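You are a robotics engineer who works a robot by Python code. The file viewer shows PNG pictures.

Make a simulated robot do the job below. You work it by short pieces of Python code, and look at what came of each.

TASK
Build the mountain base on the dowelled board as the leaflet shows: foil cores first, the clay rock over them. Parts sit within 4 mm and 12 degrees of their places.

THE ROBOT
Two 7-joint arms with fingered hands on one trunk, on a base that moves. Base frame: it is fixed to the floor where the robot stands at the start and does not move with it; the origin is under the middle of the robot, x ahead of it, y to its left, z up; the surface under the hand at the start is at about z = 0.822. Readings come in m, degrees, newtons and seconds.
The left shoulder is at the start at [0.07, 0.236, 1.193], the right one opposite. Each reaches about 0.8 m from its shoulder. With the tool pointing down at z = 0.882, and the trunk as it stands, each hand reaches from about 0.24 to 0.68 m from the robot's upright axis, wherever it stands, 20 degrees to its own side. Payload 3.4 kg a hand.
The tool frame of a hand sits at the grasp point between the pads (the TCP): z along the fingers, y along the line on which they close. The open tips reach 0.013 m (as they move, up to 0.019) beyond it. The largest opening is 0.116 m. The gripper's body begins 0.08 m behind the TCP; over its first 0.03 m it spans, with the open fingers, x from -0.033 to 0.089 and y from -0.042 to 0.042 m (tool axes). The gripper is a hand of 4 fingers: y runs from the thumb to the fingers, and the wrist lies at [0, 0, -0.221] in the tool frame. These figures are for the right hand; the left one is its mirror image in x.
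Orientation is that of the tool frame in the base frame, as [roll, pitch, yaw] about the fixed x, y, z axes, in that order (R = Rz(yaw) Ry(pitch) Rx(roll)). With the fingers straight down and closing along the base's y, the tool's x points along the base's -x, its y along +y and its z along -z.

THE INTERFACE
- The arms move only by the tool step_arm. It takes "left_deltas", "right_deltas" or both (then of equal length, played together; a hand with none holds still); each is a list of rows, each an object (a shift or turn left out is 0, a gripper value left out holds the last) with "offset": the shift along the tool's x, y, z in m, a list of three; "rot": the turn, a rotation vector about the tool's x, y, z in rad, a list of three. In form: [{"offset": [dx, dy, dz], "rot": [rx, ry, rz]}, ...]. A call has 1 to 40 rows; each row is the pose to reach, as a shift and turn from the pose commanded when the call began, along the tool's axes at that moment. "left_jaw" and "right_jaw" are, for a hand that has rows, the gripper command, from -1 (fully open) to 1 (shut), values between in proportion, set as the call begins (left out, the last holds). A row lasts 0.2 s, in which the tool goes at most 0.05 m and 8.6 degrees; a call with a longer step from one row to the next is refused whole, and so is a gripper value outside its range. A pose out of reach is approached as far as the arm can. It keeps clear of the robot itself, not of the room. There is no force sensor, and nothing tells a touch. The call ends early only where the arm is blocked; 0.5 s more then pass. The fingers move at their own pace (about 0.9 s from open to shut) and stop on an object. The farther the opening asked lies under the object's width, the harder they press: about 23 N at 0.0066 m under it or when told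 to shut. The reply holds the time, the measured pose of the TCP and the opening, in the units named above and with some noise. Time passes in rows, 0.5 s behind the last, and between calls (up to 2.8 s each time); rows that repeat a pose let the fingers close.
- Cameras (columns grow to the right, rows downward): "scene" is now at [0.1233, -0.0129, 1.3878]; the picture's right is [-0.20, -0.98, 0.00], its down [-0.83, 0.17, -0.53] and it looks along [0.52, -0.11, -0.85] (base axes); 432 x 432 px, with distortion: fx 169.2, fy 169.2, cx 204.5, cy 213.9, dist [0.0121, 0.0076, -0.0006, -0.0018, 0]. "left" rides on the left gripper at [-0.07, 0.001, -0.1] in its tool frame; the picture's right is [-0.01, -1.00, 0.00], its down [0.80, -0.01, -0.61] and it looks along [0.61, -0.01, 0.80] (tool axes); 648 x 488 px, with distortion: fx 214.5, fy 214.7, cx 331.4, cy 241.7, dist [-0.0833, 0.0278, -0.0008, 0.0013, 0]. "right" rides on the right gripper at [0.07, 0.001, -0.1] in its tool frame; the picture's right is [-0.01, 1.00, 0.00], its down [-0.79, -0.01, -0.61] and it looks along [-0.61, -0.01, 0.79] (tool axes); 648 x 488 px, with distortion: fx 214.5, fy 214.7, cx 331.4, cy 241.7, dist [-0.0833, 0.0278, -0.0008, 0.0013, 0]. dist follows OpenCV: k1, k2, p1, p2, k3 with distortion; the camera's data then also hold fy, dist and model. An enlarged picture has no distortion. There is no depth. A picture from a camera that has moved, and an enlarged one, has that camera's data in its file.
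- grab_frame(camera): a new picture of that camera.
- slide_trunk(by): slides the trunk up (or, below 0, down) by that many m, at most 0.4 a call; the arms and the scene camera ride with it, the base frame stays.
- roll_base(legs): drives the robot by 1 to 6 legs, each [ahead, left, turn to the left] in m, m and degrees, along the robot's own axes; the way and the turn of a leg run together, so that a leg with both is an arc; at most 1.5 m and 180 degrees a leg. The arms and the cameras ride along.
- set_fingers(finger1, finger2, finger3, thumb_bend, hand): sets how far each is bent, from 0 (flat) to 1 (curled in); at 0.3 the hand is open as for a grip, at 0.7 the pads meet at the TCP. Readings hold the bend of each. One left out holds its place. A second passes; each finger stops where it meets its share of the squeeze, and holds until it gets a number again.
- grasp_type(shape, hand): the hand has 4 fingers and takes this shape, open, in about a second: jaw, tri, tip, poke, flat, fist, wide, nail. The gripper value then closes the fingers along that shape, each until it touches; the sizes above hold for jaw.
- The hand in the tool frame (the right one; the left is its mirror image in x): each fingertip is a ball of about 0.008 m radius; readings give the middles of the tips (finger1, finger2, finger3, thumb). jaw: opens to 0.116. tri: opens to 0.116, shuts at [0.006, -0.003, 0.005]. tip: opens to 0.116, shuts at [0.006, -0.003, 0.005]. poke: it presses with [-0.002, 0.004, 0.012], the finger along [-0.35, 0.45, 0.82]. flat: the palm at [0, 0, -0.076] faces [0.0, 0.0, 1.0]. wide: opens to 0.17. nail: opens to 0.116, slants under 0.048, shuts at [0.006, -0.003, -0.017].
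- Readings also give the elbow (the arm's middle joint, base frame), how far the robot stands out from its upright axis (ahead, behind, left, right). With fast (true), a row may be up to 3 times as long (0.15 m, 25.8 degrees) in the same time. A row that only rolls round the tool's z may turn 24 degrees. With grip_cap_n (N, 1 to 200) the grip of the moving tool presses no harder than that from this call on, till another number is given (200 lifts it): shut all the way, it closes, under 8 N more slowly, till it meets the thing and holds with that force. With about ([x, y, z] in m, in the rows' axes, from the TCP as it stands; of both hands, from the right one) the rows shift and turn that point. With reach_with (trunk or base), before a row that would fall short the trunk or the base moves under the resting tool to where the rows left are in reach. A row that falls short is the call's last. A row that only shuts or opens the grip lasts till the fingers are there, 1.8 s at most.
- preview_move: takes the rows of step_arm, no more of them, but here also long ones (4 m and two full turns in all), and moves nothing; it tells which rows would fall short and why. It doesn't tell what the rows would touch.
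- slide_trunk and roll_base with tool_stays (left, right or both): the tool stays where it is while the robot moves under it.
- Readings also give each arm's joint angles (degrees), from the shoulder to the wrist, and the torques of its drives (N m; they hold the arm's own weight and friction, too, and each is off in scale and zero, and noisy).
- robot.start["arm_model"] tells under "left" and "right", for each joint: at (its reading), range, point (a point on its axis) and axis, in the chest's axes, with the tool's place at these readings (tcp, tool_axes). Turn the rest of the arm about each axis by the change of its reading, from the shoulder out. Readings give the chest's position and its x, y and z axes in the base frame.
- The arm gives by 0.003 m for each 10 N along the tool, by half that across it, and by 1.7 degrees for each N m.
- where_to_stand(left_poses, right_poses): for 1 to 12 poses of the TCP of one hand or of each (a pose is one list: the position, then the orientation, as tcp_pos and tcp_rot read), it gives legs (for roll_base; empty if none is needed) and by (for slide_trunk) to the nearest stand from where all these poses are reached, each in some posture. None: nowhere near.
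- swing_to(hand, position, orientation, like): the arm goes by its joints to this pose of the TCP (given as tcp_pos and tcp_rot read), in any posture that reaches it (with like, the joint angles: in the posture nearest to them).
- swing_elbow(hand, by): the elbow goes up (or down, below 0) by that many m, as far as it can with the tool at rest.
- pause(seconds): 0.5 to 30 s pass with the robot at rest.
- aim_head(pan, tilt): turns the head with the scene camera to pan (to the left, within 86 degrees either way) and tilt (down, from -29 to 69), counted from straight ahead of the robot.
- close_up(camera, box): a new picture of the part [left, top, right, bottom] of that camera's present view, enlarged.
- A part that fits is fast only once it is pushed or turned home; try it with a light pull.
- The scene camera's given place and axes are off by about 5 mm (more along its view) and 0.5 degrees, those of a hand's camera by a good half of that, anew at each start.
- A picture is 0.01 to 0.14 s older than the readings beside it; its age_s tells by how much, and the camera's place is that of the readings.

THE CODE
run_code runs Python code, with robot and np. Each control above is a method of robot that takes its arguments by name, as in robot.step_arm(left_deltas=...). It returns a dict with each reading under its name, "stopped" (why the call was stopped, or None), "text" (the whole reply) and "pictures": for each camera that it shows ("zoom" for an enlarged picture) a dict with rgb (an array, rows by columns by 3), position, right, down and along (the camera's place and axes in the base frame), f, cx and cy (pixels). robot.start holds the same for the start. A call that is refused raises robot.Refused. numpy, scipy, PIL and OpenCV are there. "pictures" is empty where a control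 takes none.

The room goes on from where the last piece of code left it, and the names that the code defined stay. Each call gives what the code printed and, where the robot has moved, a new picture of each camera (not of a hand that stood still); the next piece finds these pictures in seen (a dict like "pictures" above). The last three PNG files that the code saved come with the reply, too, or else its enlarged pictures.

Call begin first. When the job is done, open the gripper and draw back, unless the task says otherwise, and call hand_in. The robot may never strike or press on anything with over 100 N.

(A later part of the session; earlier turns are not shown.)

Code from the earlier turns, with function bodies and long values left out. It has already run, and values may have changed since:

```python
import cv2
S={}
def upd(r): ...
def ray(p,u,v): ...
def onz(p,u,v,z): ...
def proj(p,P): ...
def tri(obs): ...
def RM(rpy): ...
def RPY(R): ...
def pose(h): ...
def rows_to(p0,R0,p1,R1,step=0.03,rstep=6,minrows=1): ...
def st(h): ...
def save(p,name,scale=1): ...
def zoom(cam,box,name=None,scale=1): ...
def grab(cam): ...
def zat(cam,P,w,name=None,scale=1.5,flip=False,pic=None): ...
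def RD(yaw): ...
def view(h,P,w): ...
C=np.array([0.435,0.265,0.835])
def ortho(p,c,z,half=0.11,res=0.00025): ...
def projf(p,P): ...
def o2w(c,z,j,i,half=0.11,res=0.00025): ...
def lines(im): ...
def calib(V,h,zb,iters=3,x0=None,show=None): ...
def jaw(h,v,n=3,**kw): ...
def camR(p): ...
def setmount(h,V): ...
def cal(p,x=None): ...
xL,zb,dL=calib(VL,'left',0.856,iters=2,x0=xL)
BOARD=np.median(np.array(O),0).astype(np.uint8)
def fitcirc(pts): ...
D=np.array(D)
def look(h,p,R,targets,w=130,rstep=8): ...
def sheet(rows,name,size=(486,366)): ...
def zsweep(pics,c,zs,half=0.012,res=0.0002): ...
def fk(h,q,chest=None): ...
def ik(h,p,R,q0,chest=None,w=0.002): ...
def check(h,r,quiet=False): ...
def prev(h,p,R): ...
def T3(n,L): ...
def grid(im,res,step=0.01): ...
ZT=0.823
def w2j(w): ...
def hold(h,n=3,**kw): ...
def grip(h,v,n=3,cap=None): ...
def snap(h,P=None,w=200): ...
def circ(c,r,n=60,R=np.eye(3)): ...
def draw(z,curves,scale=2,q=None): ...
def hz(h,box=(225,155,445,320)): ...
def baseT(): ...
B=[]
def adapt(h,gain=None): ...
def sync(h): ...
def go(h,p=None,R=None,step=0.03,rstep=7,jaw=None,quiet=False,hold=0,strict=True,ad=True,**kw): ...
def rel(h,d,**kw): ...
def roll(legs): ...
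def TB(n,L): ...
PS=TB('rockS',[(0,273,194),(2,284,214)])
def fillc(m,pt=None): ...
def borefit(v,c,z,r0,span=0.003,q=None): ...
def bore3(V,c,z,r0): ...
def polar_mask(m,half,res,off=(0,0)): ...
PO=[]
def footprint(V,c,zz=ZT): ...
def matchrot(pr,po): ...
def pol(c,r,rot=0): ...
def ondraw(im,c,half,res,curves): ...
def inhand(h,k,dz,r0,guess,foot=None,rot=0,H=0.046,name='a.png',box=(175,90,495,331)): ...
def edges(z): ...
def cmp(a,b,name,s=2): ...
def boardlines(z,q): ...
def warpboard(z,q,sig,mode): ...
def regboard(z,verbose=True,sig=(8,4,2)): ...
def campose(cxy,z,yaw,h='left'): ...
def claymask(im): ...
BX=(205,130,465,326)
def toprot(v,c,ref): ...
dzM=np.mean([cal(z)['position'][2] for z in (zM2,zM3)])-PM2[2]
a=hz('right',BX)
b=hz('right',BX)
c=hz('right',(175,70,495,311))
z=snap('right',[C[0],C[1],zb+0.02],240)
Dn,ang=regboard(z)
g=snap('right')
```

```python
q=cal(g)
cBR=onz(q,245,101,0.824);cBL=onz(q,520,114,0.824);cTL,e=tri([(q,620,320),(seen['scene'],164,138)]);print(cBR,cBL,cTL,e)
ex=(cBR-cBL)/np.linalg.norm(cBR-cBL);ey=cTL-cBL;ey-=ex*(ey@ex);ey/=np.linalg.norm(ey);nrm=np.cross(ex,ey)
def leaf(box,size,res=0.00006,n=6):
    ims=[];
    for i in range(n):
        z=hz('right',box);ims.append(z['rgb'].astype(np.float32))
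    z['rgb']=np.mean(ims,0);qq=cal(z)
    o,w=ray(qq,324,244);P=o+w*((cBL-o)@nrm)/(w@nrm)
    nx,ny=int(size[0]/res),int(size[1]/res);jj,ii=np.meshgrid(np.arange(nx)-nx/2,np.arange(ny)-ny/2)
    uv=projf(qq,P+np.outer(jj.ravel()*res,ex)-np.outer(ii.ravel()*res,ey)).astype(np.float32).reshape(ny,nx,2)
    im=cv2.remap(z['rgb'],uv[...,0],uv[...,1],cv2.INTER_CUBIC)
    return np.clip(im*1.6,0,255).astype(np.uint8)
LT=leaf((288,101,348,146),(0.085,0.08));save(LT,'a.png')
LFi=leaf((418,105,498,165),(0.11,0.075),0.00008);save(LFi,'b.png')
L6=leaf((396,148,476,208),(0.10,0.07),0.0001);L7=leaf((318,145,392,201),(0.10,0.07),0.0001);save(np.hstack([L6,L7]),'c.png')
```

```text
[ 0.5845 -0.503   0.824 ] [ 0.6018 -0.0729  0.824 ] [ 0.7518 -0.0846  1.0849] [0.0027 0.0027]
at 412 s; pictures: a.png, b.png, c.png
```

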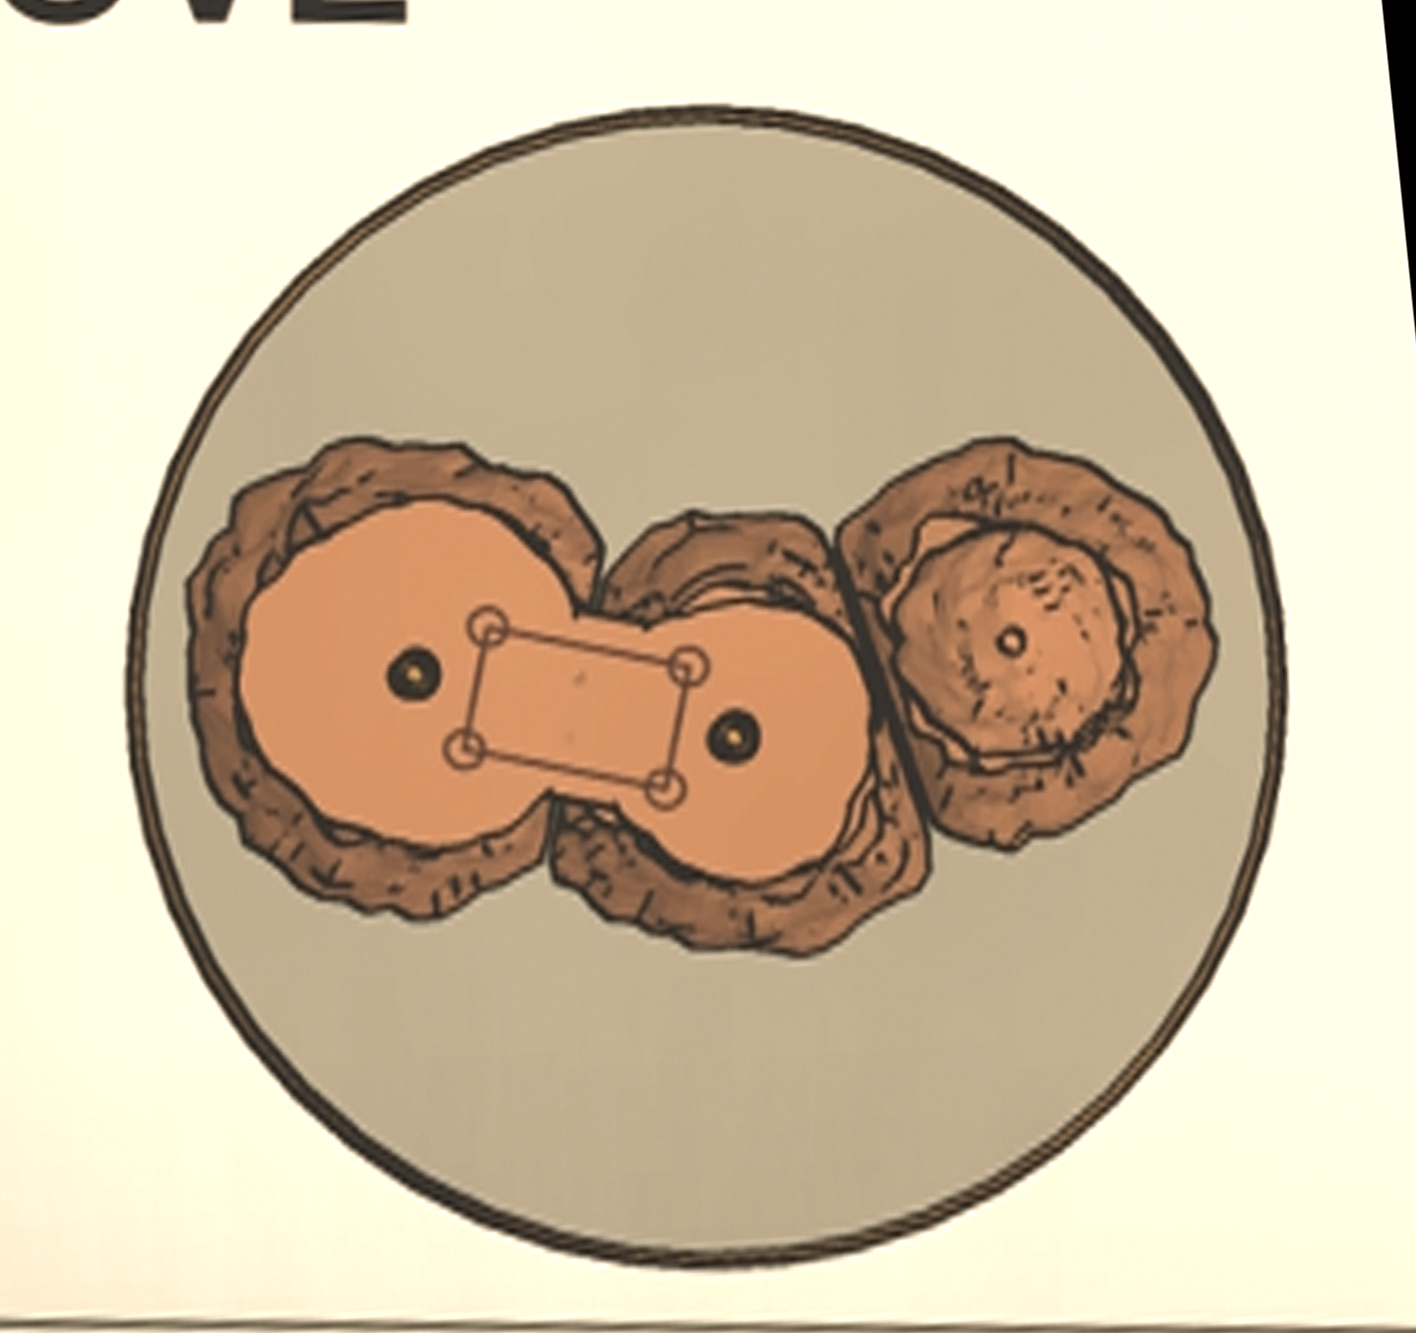

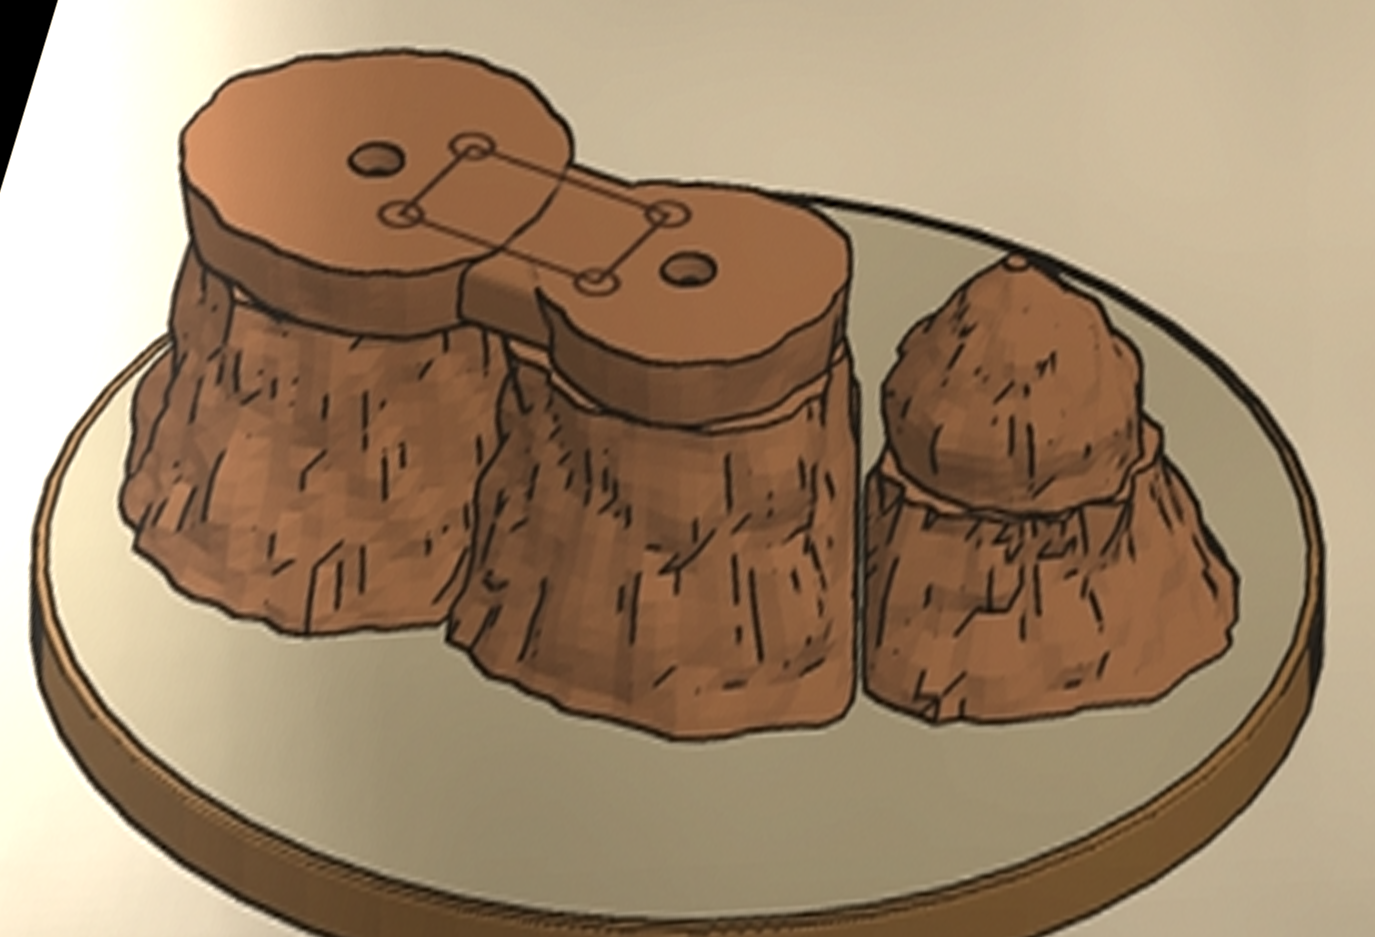

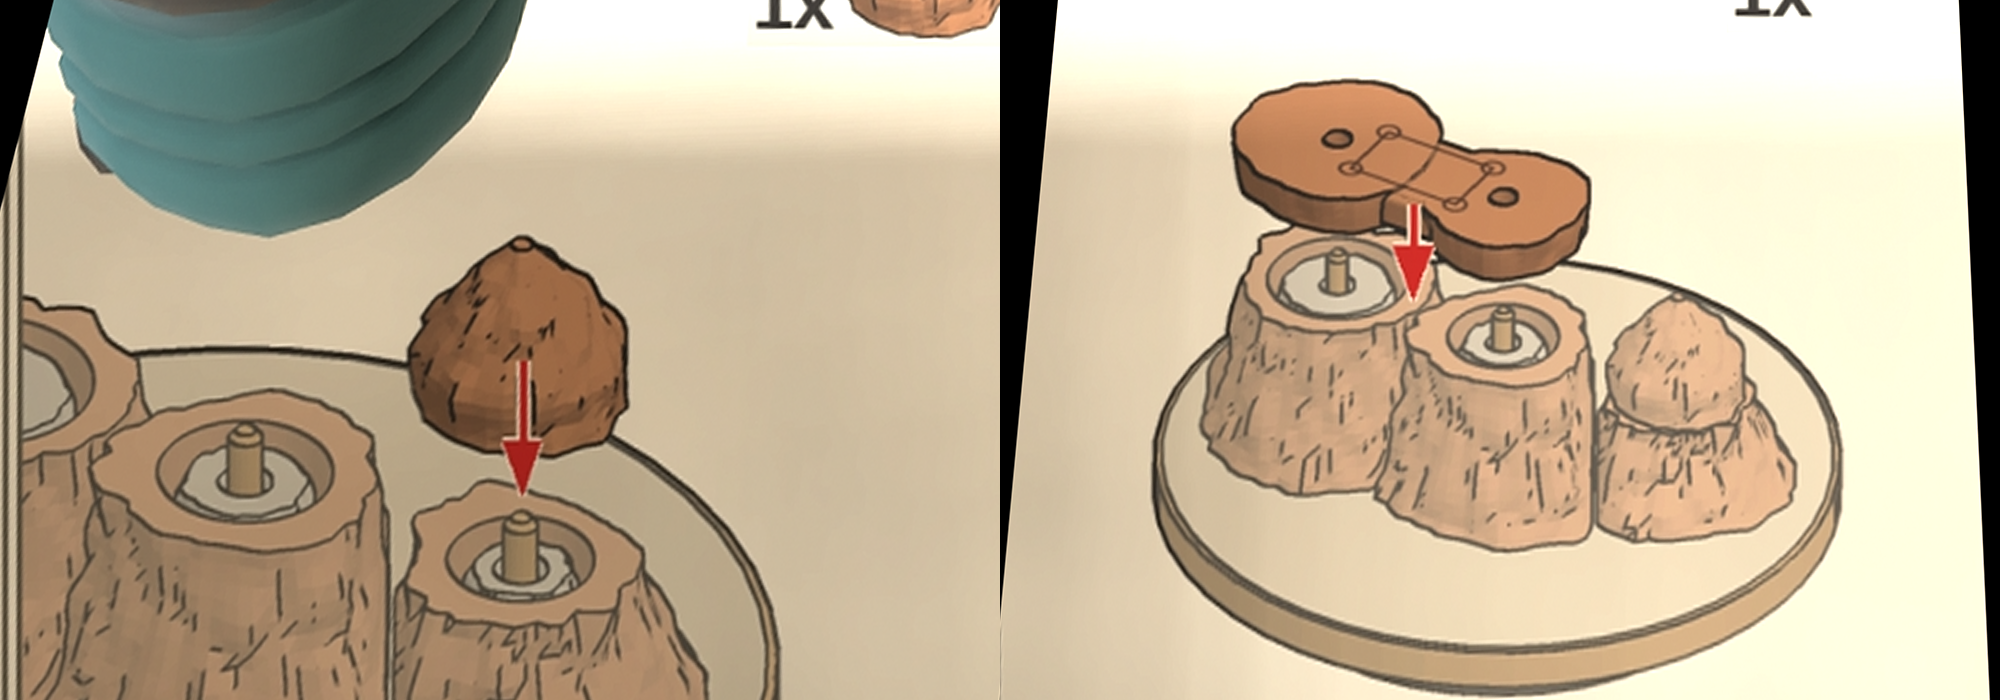

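```python
go('right',[0.60,-0.37,1.18],RD(180))
go('right',[0.48,-0.58,1.14],RD(180))
go('left',[0.60,0.25,1.02],RD(-90),strict=False);sync('left')
cS=PS[0];VS=[];VK=[];GS=[]
TT={'r':[cS[0],cS[1],0.835],'k':[0.7557,0.2048,0.835]}
for p,yaw in [([0.72,0.16,0.97],-20),([0.715,0.06,0.98],-10),([0.70,0.08,0.98],-130),([0.68,0.14,0.97],-180),([0.68,0.22,0.97],-180)]:
    o=look('left',p,RD(yaw),TT,{'r':150,'k':110});GS.append(o['g'])
    if 'r' in o: VS.append(o['r'])
    if 'k' in o: VK.append(o['k'])
sheet([VS,VK],'a.png',(400,301))
```

```text
right [ 0.5995 -0.3704  1.1795] [-179.9, 0.0, -179.9] err mm [-0.5 -0.4 -0.5] [-0.1 -0.   0.1] w 0.1158 J [117, 54, -90, 93, -72, 110, 132]
right [ 0.5016 -0.5441  1.1437] [179.6, 0.1, 179.9] err mm [21.6 35.9  3.7] [ 0.4 -0.1 -0.1] w 0.1158 J [128, 89, -100, 106, -81, 116, 110]
!! None ['right hand out of reach, approached as far as the arm can: row 8 (row 8: joint 1, 6 at its end (1 is at the shoulder); short by 0.015 m and 0.0 degrees)', "right joints allow a turn about the tool's z of: [60.0, -280.0]"]
Traceback (most recent call last):
  File "code74", line 3, in <module>
    go('right',[0.48,-0.58,1.14],RD(180))
    ~~^^^^^^^^^^^^^^^^^^^^^^^^^^^^^^^^^^^
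  File "code40", line 18, in go
    if not ok and strict: raise RuntimeError('move off')
                          ^^^^^^^^^^^^^^^^^^^^^^^^^^^^^^
RuntimeError: move off
at 417 s; pictures: scene, right
```

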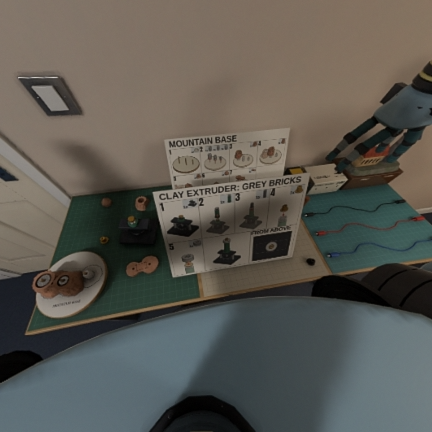

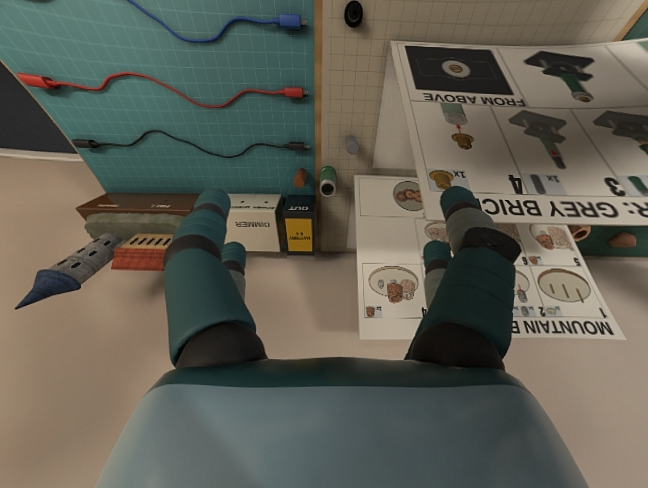

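```python
sync('right')
go('left',[0.60,0.25,1.02],RD(-90),strict=False);sync('left')
cS=PS[0];VS=[];VK=[];GS=[]
TT={'r':[cS[0],cS[1],0.835],'k':[0.7557,0.2048,0.835]}
for p,yaw in [([0.72,0.16,0.97],-20),([0.715,0.06,0.98],-10),([0.70,0.08,0.98],-130),([0.68,0.14,0.97],-180),([0.68,0.22,0.97],-180)]:
    o=look('left',p,RD(yaw),TT,{'r':150,'k':110});GS.append(o['g'])
    if 'r' in o: VS.append(o['r'])
    if 'k' in o: VK.append(o['k'])
sheet([VS,VK],'a.png',(400,301))
```

```text
left [0.5997 0.2487 1.0193] [180.0, 0.0, -89.8] err mm [-0.3 -1.3 -0.7] [-0.  -0.   0.2] w 0.1158 J [90, 70, -85, 102, -89, 95, 32]
left [0.7199 0.1595 0.97  ] [180.0, -0.2, -20.2] err mm [-0.1 -0.5  0. ] [-0.1 -0.2 -0.2] w 0.1158 J [88, 38, -90, 67, -91, 88, 99]
left [0.7145 0.0608 0.9801] [-179.7, 0.2, -10.2] err mm [-0.5  0.8  0.1] [ 0.3  0.1 -0.2] w 0.1158 J [89, 27, -90, 67, -91, 90, 120]
left [0.7005 0.0789 0.9816] [179.9, 0.3, -130.0] err mm [ 0.5 -1.1  1.6] [ 0.3 -0.1  0. ] w 0.1158 J [88, 33, -89, 74, -92, 90, 2]
left [0.6797 0.1402 0.9698] [180.0, 0.0, 179.9] err mm [-0.3  0.2 -0.2] [-0.  -0.  -0.1] w 0.1158 J [87, 44, -89, 82, -92, 88, -52]
left [0.6814 0.2195 0.9699] [-179.9, 0.0, -180.0] err mm [ 1.4 -0.5 -0.1] [-0.1 -0.  -0. ] w 0.1158 J [89, 52, -91, 80, -90, 88, -62]
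at 433 s; pictures: scene, left, a.png
```

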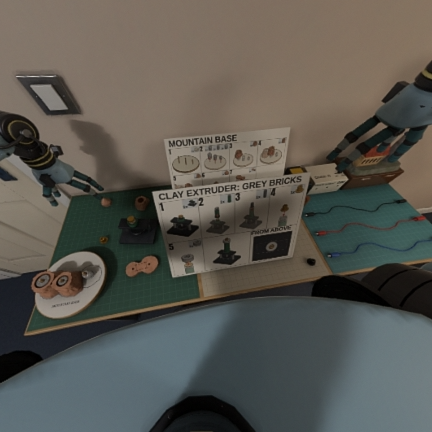

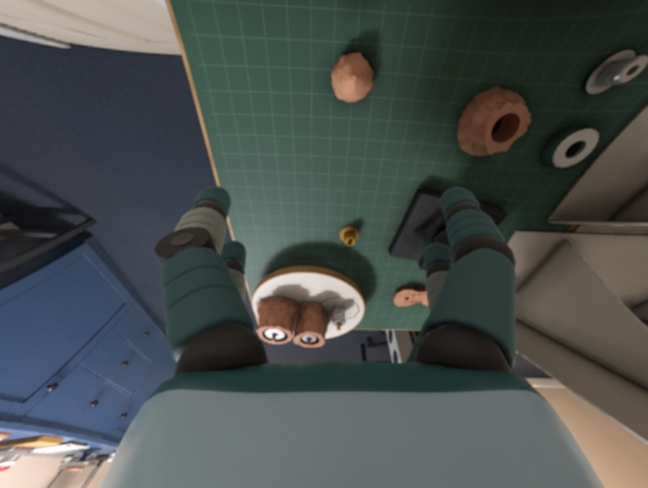

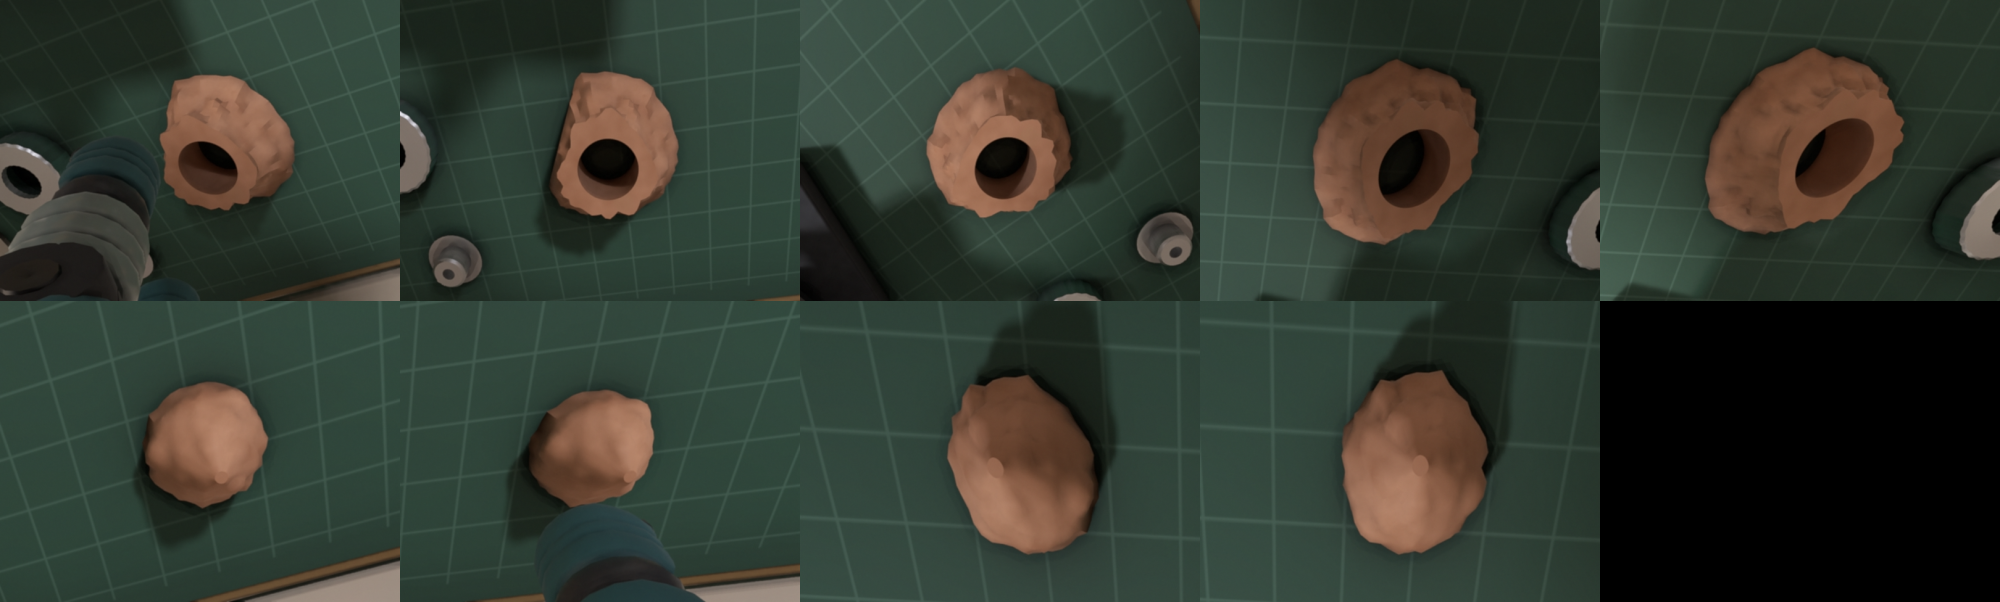

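```python
def claymask(im):
    f=im.astype(float)+1;return ((f[...,0]>f[...,1]*1.2)&(f[...,0]>25)).astype(np.uint8)
PS1,e=bore3(VS,cS,0.85,0.013);print(PS1,e)
fS=footprint(VS,PS1);tS=matchrot(fS,PO[2])
k=648/400
Pk1,e=tri([(cal(VK[0]),221*k,(477-301)*k),(cal(VK[1]),229*k,(476-301)*k),(cal(VK[2]),195*k,(467-301)*k),(cal(VK[3]),220*k,(465-301)*k),(cal(B[1]['peak']),283*4/3,261*4/3),(cal(B[2]['peak']),341*4/3,210*4/3)]);print('apex',Pk1,e)
print('table rear edge',onz(cal(VK[0]),350*k,(567-301)*k,ZT-0.002),onz(cal(VS[0]),380*k,268*k,ZT-0.002))
sheet([[ondraw(BOARD,C,0.11,0.00025,[pol(D[2],fS,tS)[::2]]),ondraw(ortho(cal(VS[1]),PS1,ZT,0.06,0.00015),PS1,0.06,0.00015,[pol(PS1,PO[2],-tS)[::2]]),grid(ortho(cal(VS[2]),PS1,PS1[2],0.06,0.00015),0.00015)]],'a.png',(660,660))
ok=ortho(cal(VK[3]),Pk1,ZT+0.004,0.026,0.000075)
lt=cv2.warpAffine(LT,np.vstack([cv2.getRotationMatrix2D((1011,640),-2.1,1/6.1/0.075)])+np.array([[0,0,346.5-1011],[0,0,346.5-640]]),(693,693),flags=cv2.INTER_CUBIC)
sheet([[ok,lt]],'b.png',(693,693))
```

```text
[0.7195 0.0577] 25.6 0.04
   [0.7196 0.0573] 25.5 0.02
   [0.7194 0.0574] 25.5 0.03
   [0.7195 0.0571] 25.7 0.03
   [0.7203 0.0566] 25.6 0.03
[0.7197 0.0573 0.85  ] [0.0004 0.0002 0.0003 0.0002 0.0009]
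turn -136 err mm 0.41 | next -157 1.56 bias -0.0013999999999998493
apex [0.7549 0.2046 0.8538] [0.0008 0.0007 0.0003 0.0008 0.0013 0.0004]
table rear edge [0.8205 0.2468 0.821 ] [0.8146 0.0992 0.821 ]
at 433 s; pictures: a.png, b.png
```

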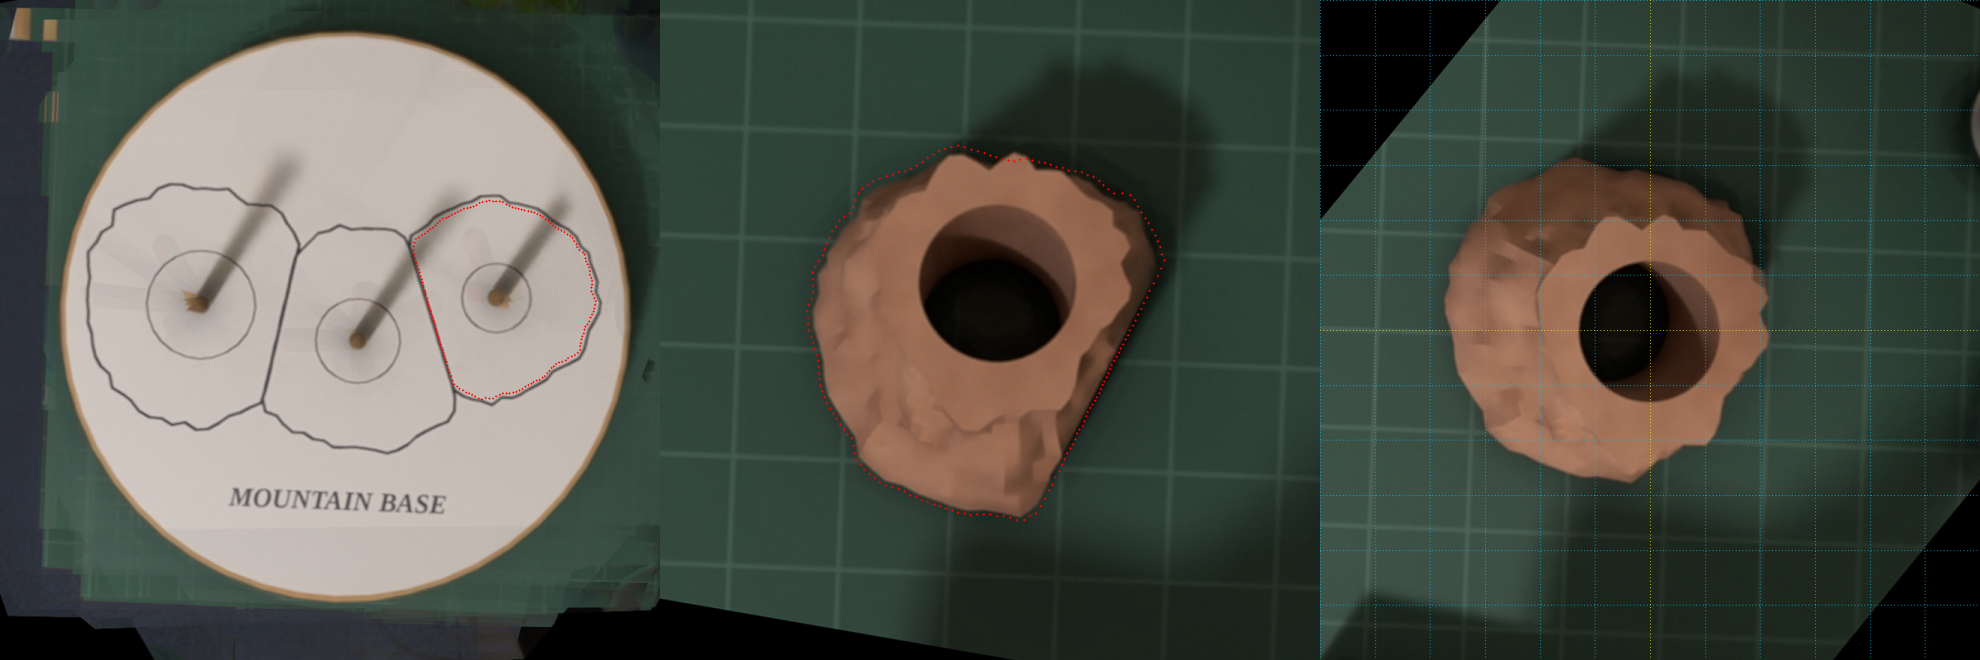

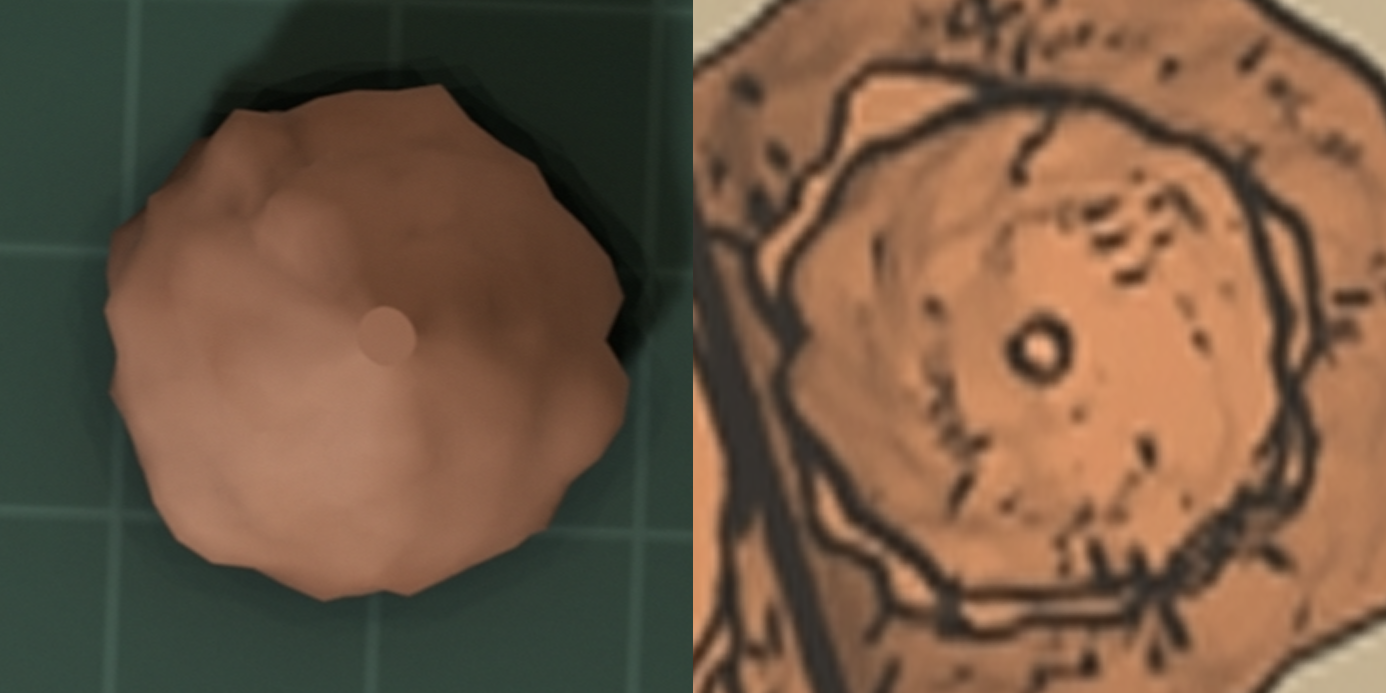

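```python
RS=RD(-117);pt=PS1-RS[:,0]*0.004
go('left',[pt[0],pt[1],0.97],RS,jaw=w2j(0.062))
go('left',[pt[0],pt[1],0.875],RS,step=0.012)
go('left',[pt[0],pt[1],0.844],RS,step=0.005,hold=1);zS0=hz('left',BX)
print(borefit(zS0,PS1,PS1[2],0.0128))
r=grip('left',w2j(0.052),3,cap=7)
r=grip('left',1,10,cap=7);zS1=hz('left',BX)
print(borefit(zS1,PS1,PS1[2],0.0128))
sheet([[zS0,zS1]],'a.png',(810,610))
```

```text
left [0.72   0.0599 0.9713] [-180.0, -0.1, -117.2] err mm [-1.5 -0.9  1.3] [-0.1  0.  -0.2] w 0.0622 J [88, 26, -90, 64, -91, 89, 12]
left [0.7209 0.061  0.8748] [-179.9, 0.0, -117.2] err mm [-0.6  0.2 -0.2] [-0.  -0.1 -0.2] w 0.0622 J [79, 23, -93, 59, -95, 79, 10]
left [0.7223 0.0603 0.8447] [-179.9, 0.0, -117.2] err mm [ 0.8 -0.5  0.7] [-0.  -0.1 -0.2] w 0.0622 J [76, 21, -94, 55, -96, 76, 8]
(array([0.7197, 0.0573]), np.float64(0.012839250101079435), np.float64(0.00012371545338558983))
w 0.0517 bend [0.52, 0.52, 0.53, 0.52] tips [[-18.4, 33.7, 4.5], [19.0, 33.1, 4.5], [19.6, -33.2, 5.2], [-18.9, -34.3, 3.8]]
w 0.0333 bend [0.62, 0.54, 0.56, 0.6] tips [[-18.3, 20.2, 4.2], [19.2, 31.0, 4.2], [18.9, -28.9, 5.0], [-18.8, -21.7, 4.5]]
(array([0.7183, 0.0564]), np.float64(0.012896996623226787), np.float64(0.00016859238641195993))
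at 444 s; pictures: scene, left, a.png
```

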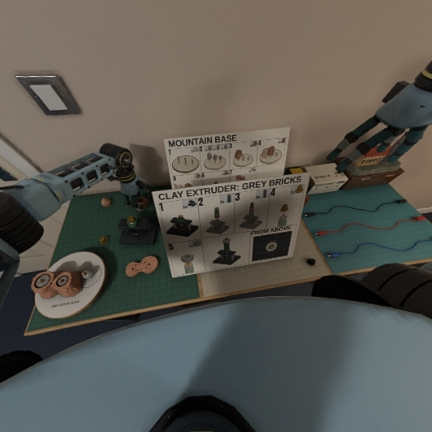

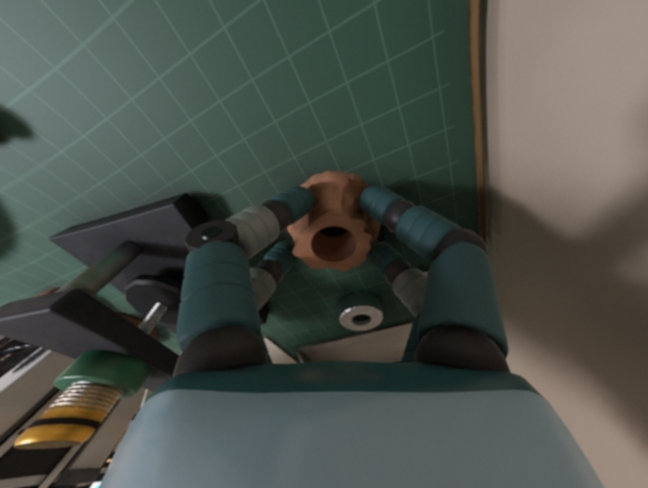

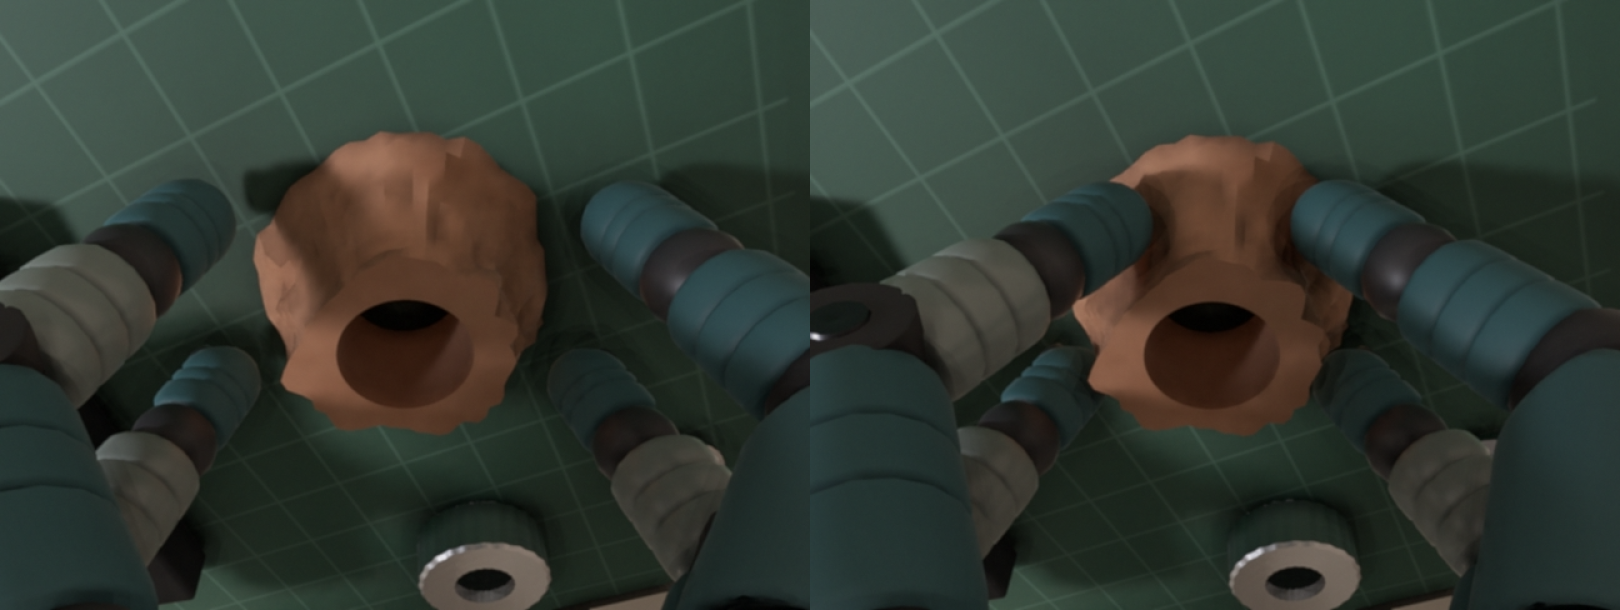

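```python
r=grip('left',1,2,cap=9)
dzS=np.mean([cal(z)['position'][2] for z in (zS0,zS1)])-PS1[2];print(dzS)
rel('left',[0,0,0.012],step=0.003,hold=2);a=hz('left',BX)
print(S['left_fingertips'])
cmp(zS1,a,'a.png',1.5)
Rp=RD(-253);pt=D[2]-Rp[:,0]*0.004
print(ik('left',np.array([pt[0],pt[1],0.96]),Rp,[88,90,-90,135,-90,88,-110]))
```

```text
w 0.0327 bend [0.62, 0.54, 0.56, 0.6] tips [[-18.7, 19.1, 3.9], [19.2, 31.0, 4.2], [19.0, -28.8, 4.2], [-18.8, -21.7, 4.5]]
0.09509041929011264
left [0.7225 0.0616 0.857 ] [-180.0, 0.0, -117.1] err mm [0.9 0.8 0.9] [ 0.   0.  -0.1] w 0.032 J [77, 22, -93, 57, -96, 77, 9]
[[-0.0187, 0.0191, 0.0039], [0.0192, 0.031, 0.0042], [0.0196, -0.0284, 0.0045], [-0.018, -0.0203, 0.0034]]
(array([  -1.2,  109.6,  -11. ,  140.2,  -86.1,   67.2, -115.3]), np.float64(0.0), np.float64(0.0), array([0.2371, 0.3941, 1.2972]))
at 446 s; pictures: scene, left, a.png
```

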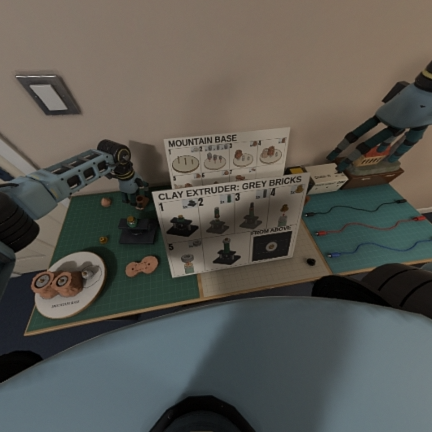

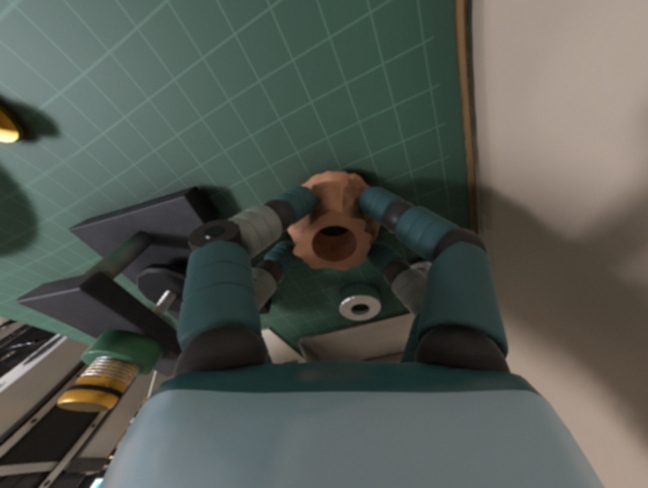

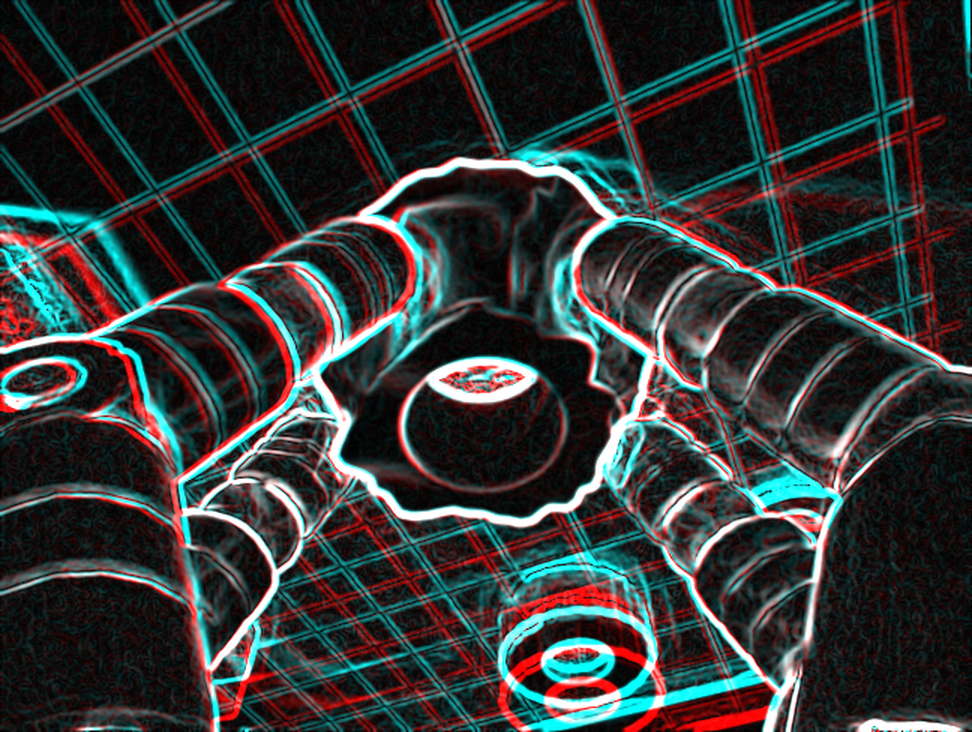

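```python
rel('left',[-0.005,0.005,0.10],step=0.02)
go('left',[0.60,0.19,0.96],RD(-185),step=0.022,rstep=8)
go('left',[pt[0],pt[1],0.955],Rp,step=0.022,rstep=8)
go('left',[pt[0],pt[1],0.928],Rp,step=0.007,hold=1)
off=inhand('left',2,dzS,0.0128,D[2],PO[2]-0.0009,0,H=0.027)
b=hz('left',BX);cmp(zS1,b,'b.png',1.5);print(S['left_fingertips'])
```

```text
left [0.7167 0.0654 0.9564] [-179.9, 0.0, -117.1] err mm [ 0.1 -0.4  0.3] [-0.  -0.1 -0.1] w 0.0319 J [87, 27, -91, 67, -92, 86, 12]
left [0.6005 0.1902 0.9592] [179.9, -0.3, 175.0] err mm [ 0.5  0.2 -0.8] [ 0.1  0.3 -0. ] w 0.031 J [86, 64, -91, 105, -92, 87, -54]
left [0.4468 0.208  0.9562] [-179.9, 0.2, 107.1] err mm [-0.2  2.2  1.2] [-0.2  0.   0.1] w 0.0313 J [82, 93, -90, 140, -96, 84, -116]
left [0.4476 0.2067 0.9293] [-179.9, 0.1, 107.2] err mm [0.6 0.9 1.3] [-0.1  0.1  0.2] w 0.0078 J [78, 92, -93, 139, -101, 80, -115]
cc 0.95 dowel shift mm [[0.0, -0.3], [0.1, -0.3], [0.1, -0.3]] yaw 0.03
bore [0.445  0.2092 0.9333] dia 30.159197157946718 e 0.7002248764421622 offset mm [-0.8378 -0.0921 77.4538]
[[-0.0191, 0.0101, 0.0046], [0.0195, 0.0143, 0.005], [0.0192, -0.0161, 0.0051], [-0.0189, -0.0114, 0.0046]]
at 455 s; pictures: scene, left, a.png, b.png
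```

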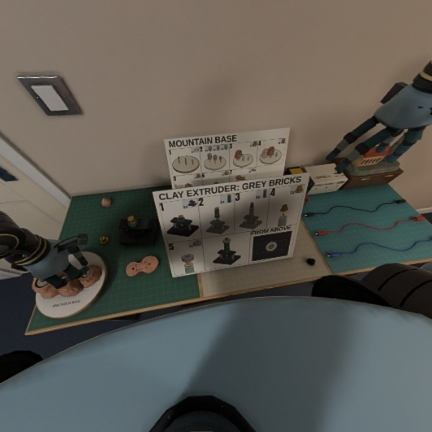

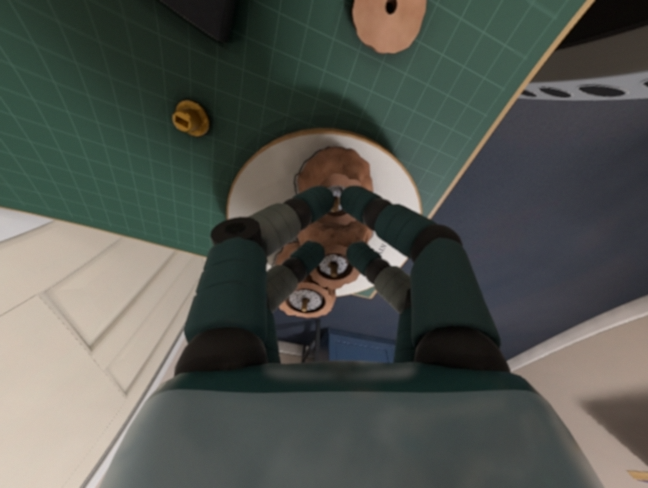

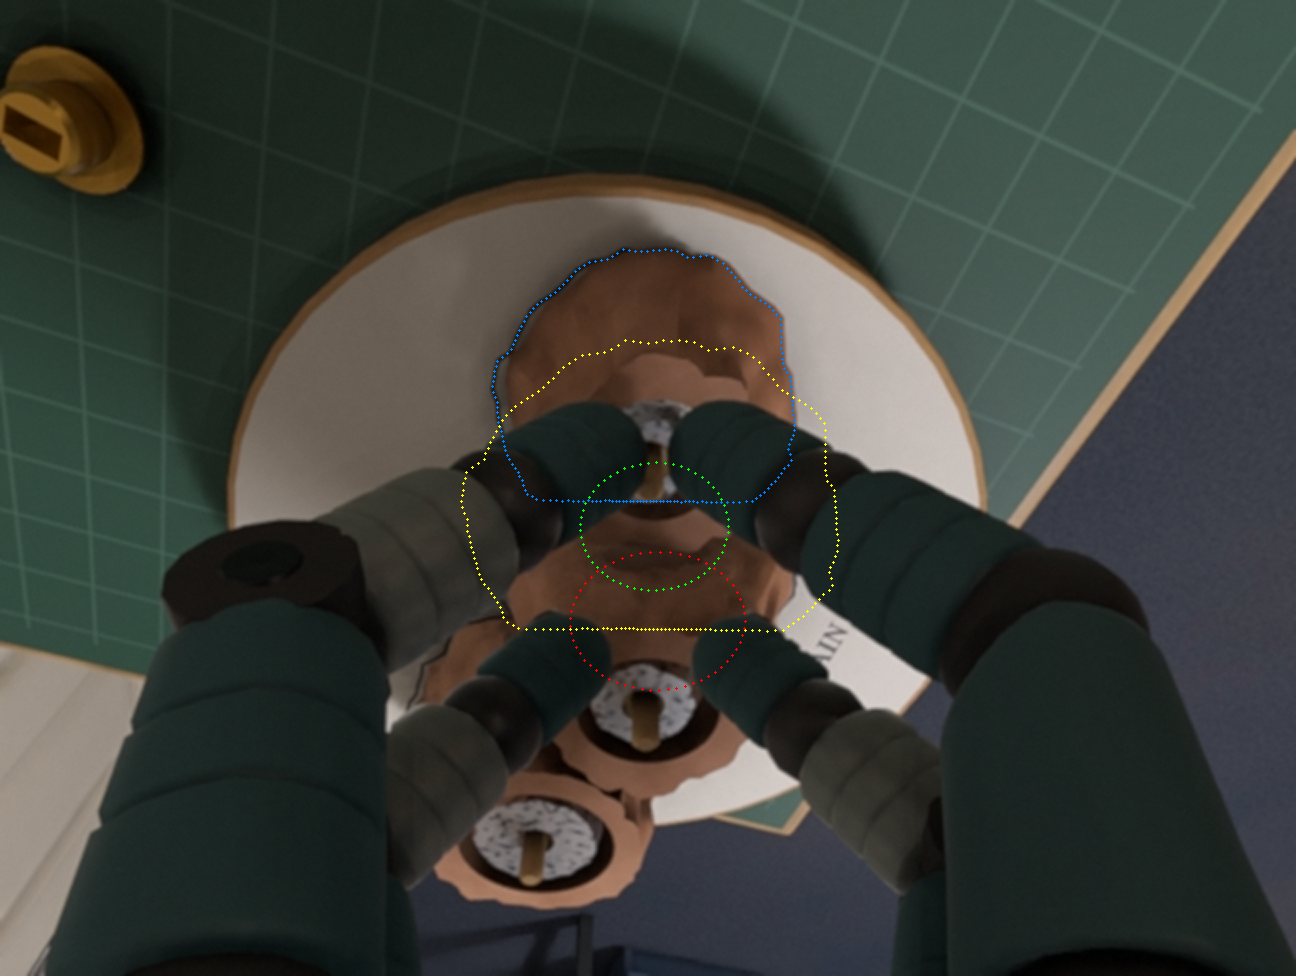

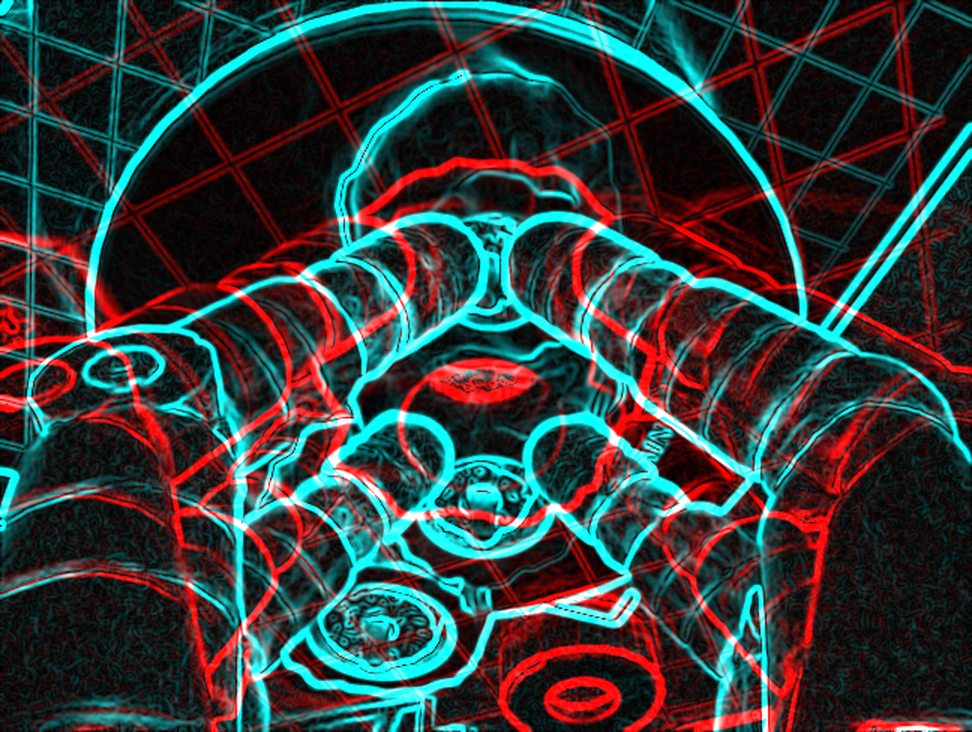

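```python
rel('left',[0,0,0.03],step=0.015,jaw=-1)
VC=[]
for p,yaw in [([0.455,0.245,0.97],-253),([0.48,0.21,0.97],-180),([0.47,0.16,0.975],-100)]:
    o=look('left',p,RD(yaw),{'b':[0.44,0.235,zb+0.02]},230);VC.append(o['b'])
    z=o['b'];Dn,ang=regboard(z)
    for k,r0,H in ((0,0.0192,0.046),(1,0.0154,0.046),(2,0.0128,0.027)):
        try: cc,r,e=borefit(z,D[k],zb+H,r0);print('  ',k,(cc-Dn[k][:2])*1000,round(r*2000,1),round(e*1000,2))
        except Exception as ex: print(k,'-')
sheet([VC],'a.png',(648,488))
sheet([[ortho(cal(v),D[2],zb,0.05,0.00015) for v in VC]],'b.png',(648,648))
zat('scene',D[2]+[0,0.02,0.02],70,'c.png',2)
```

```text
left [0.4475 0.2054 0.9584] [180.0, 0.1, 107.2] err mm [ 0.4 -0.5  0.2] [-0.1 -0.   0.2] w 0.1156 J [81, 93, -89, 140, -96, 85, -115]
left [0.4548 0.2454 0.971 ] [-179.9, 0.2, 107.2] err mm [-0.2  0.4  1. ] [-0.2  0.   0.2] w 0.1156 J [82, 97, -86, 136, -92, 86, -124]
cc 0.98 dowel shift mm [[-0.6, 0.1], [-0.6, 0.1], [-0.6, 0.1]] yaw -0.04
   0 [-0.2913 -0.8198] 38.6 0.17
   1 [-0.4878 -0.1339] 30.6 0.25
   2 [-1.3896 -1.5465] 25.4 0.44
left [0.4789 0.2093 0.9715] [180.0, 0.0, 179.8] err mm [-1.1 -0.7  1.5] [ 0.   0.  -0.2] w 0.1156 J [78, 87, -82, 133, -93, 88, -44]
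cc 0.94 dowel shift mm [[-0.9, 0.3], [-1.0, 0.3], [-1.1, 0.3]] yaw -0.06
   0 [-0.0472 -0.7304] 39.1 0.6
   1 [-0.4996 -0.2446] 30.6 0.02
   2 [-1.4624 -1.8628] 25.7 0.06
left [0.4707 0.1603 0.9753] [-179.9, -0.1, -99.9] err mm [0.7 0.3 0.3] [-0.1 -0.1  0.1] w 0.1156 J [76, 80, -78, 137, -94, 90, 47]
cc 0.98 dowel shift mm [[0.0, 0.1], [0.0, 0.1], [-0.0, 0.1]] yaw -0.02
code16:26: RuntimeWarning: Mean of empty slice.
  pts=np.array(pts,float);c0=pts.mean(0)
numpy/_core/_methods.py:144: RuntimeWarning: invalid value encountered in scalar divide
  ret = ret.dtype.type(ret / rcount)
0 -
   1 [-0.5752 -0.1706] 30.7 0.11
   2 [-1.2167 -1.7531] 25.7 0.17
at 464 s; pictures: scene, left, a.png, b.png, c.png
```

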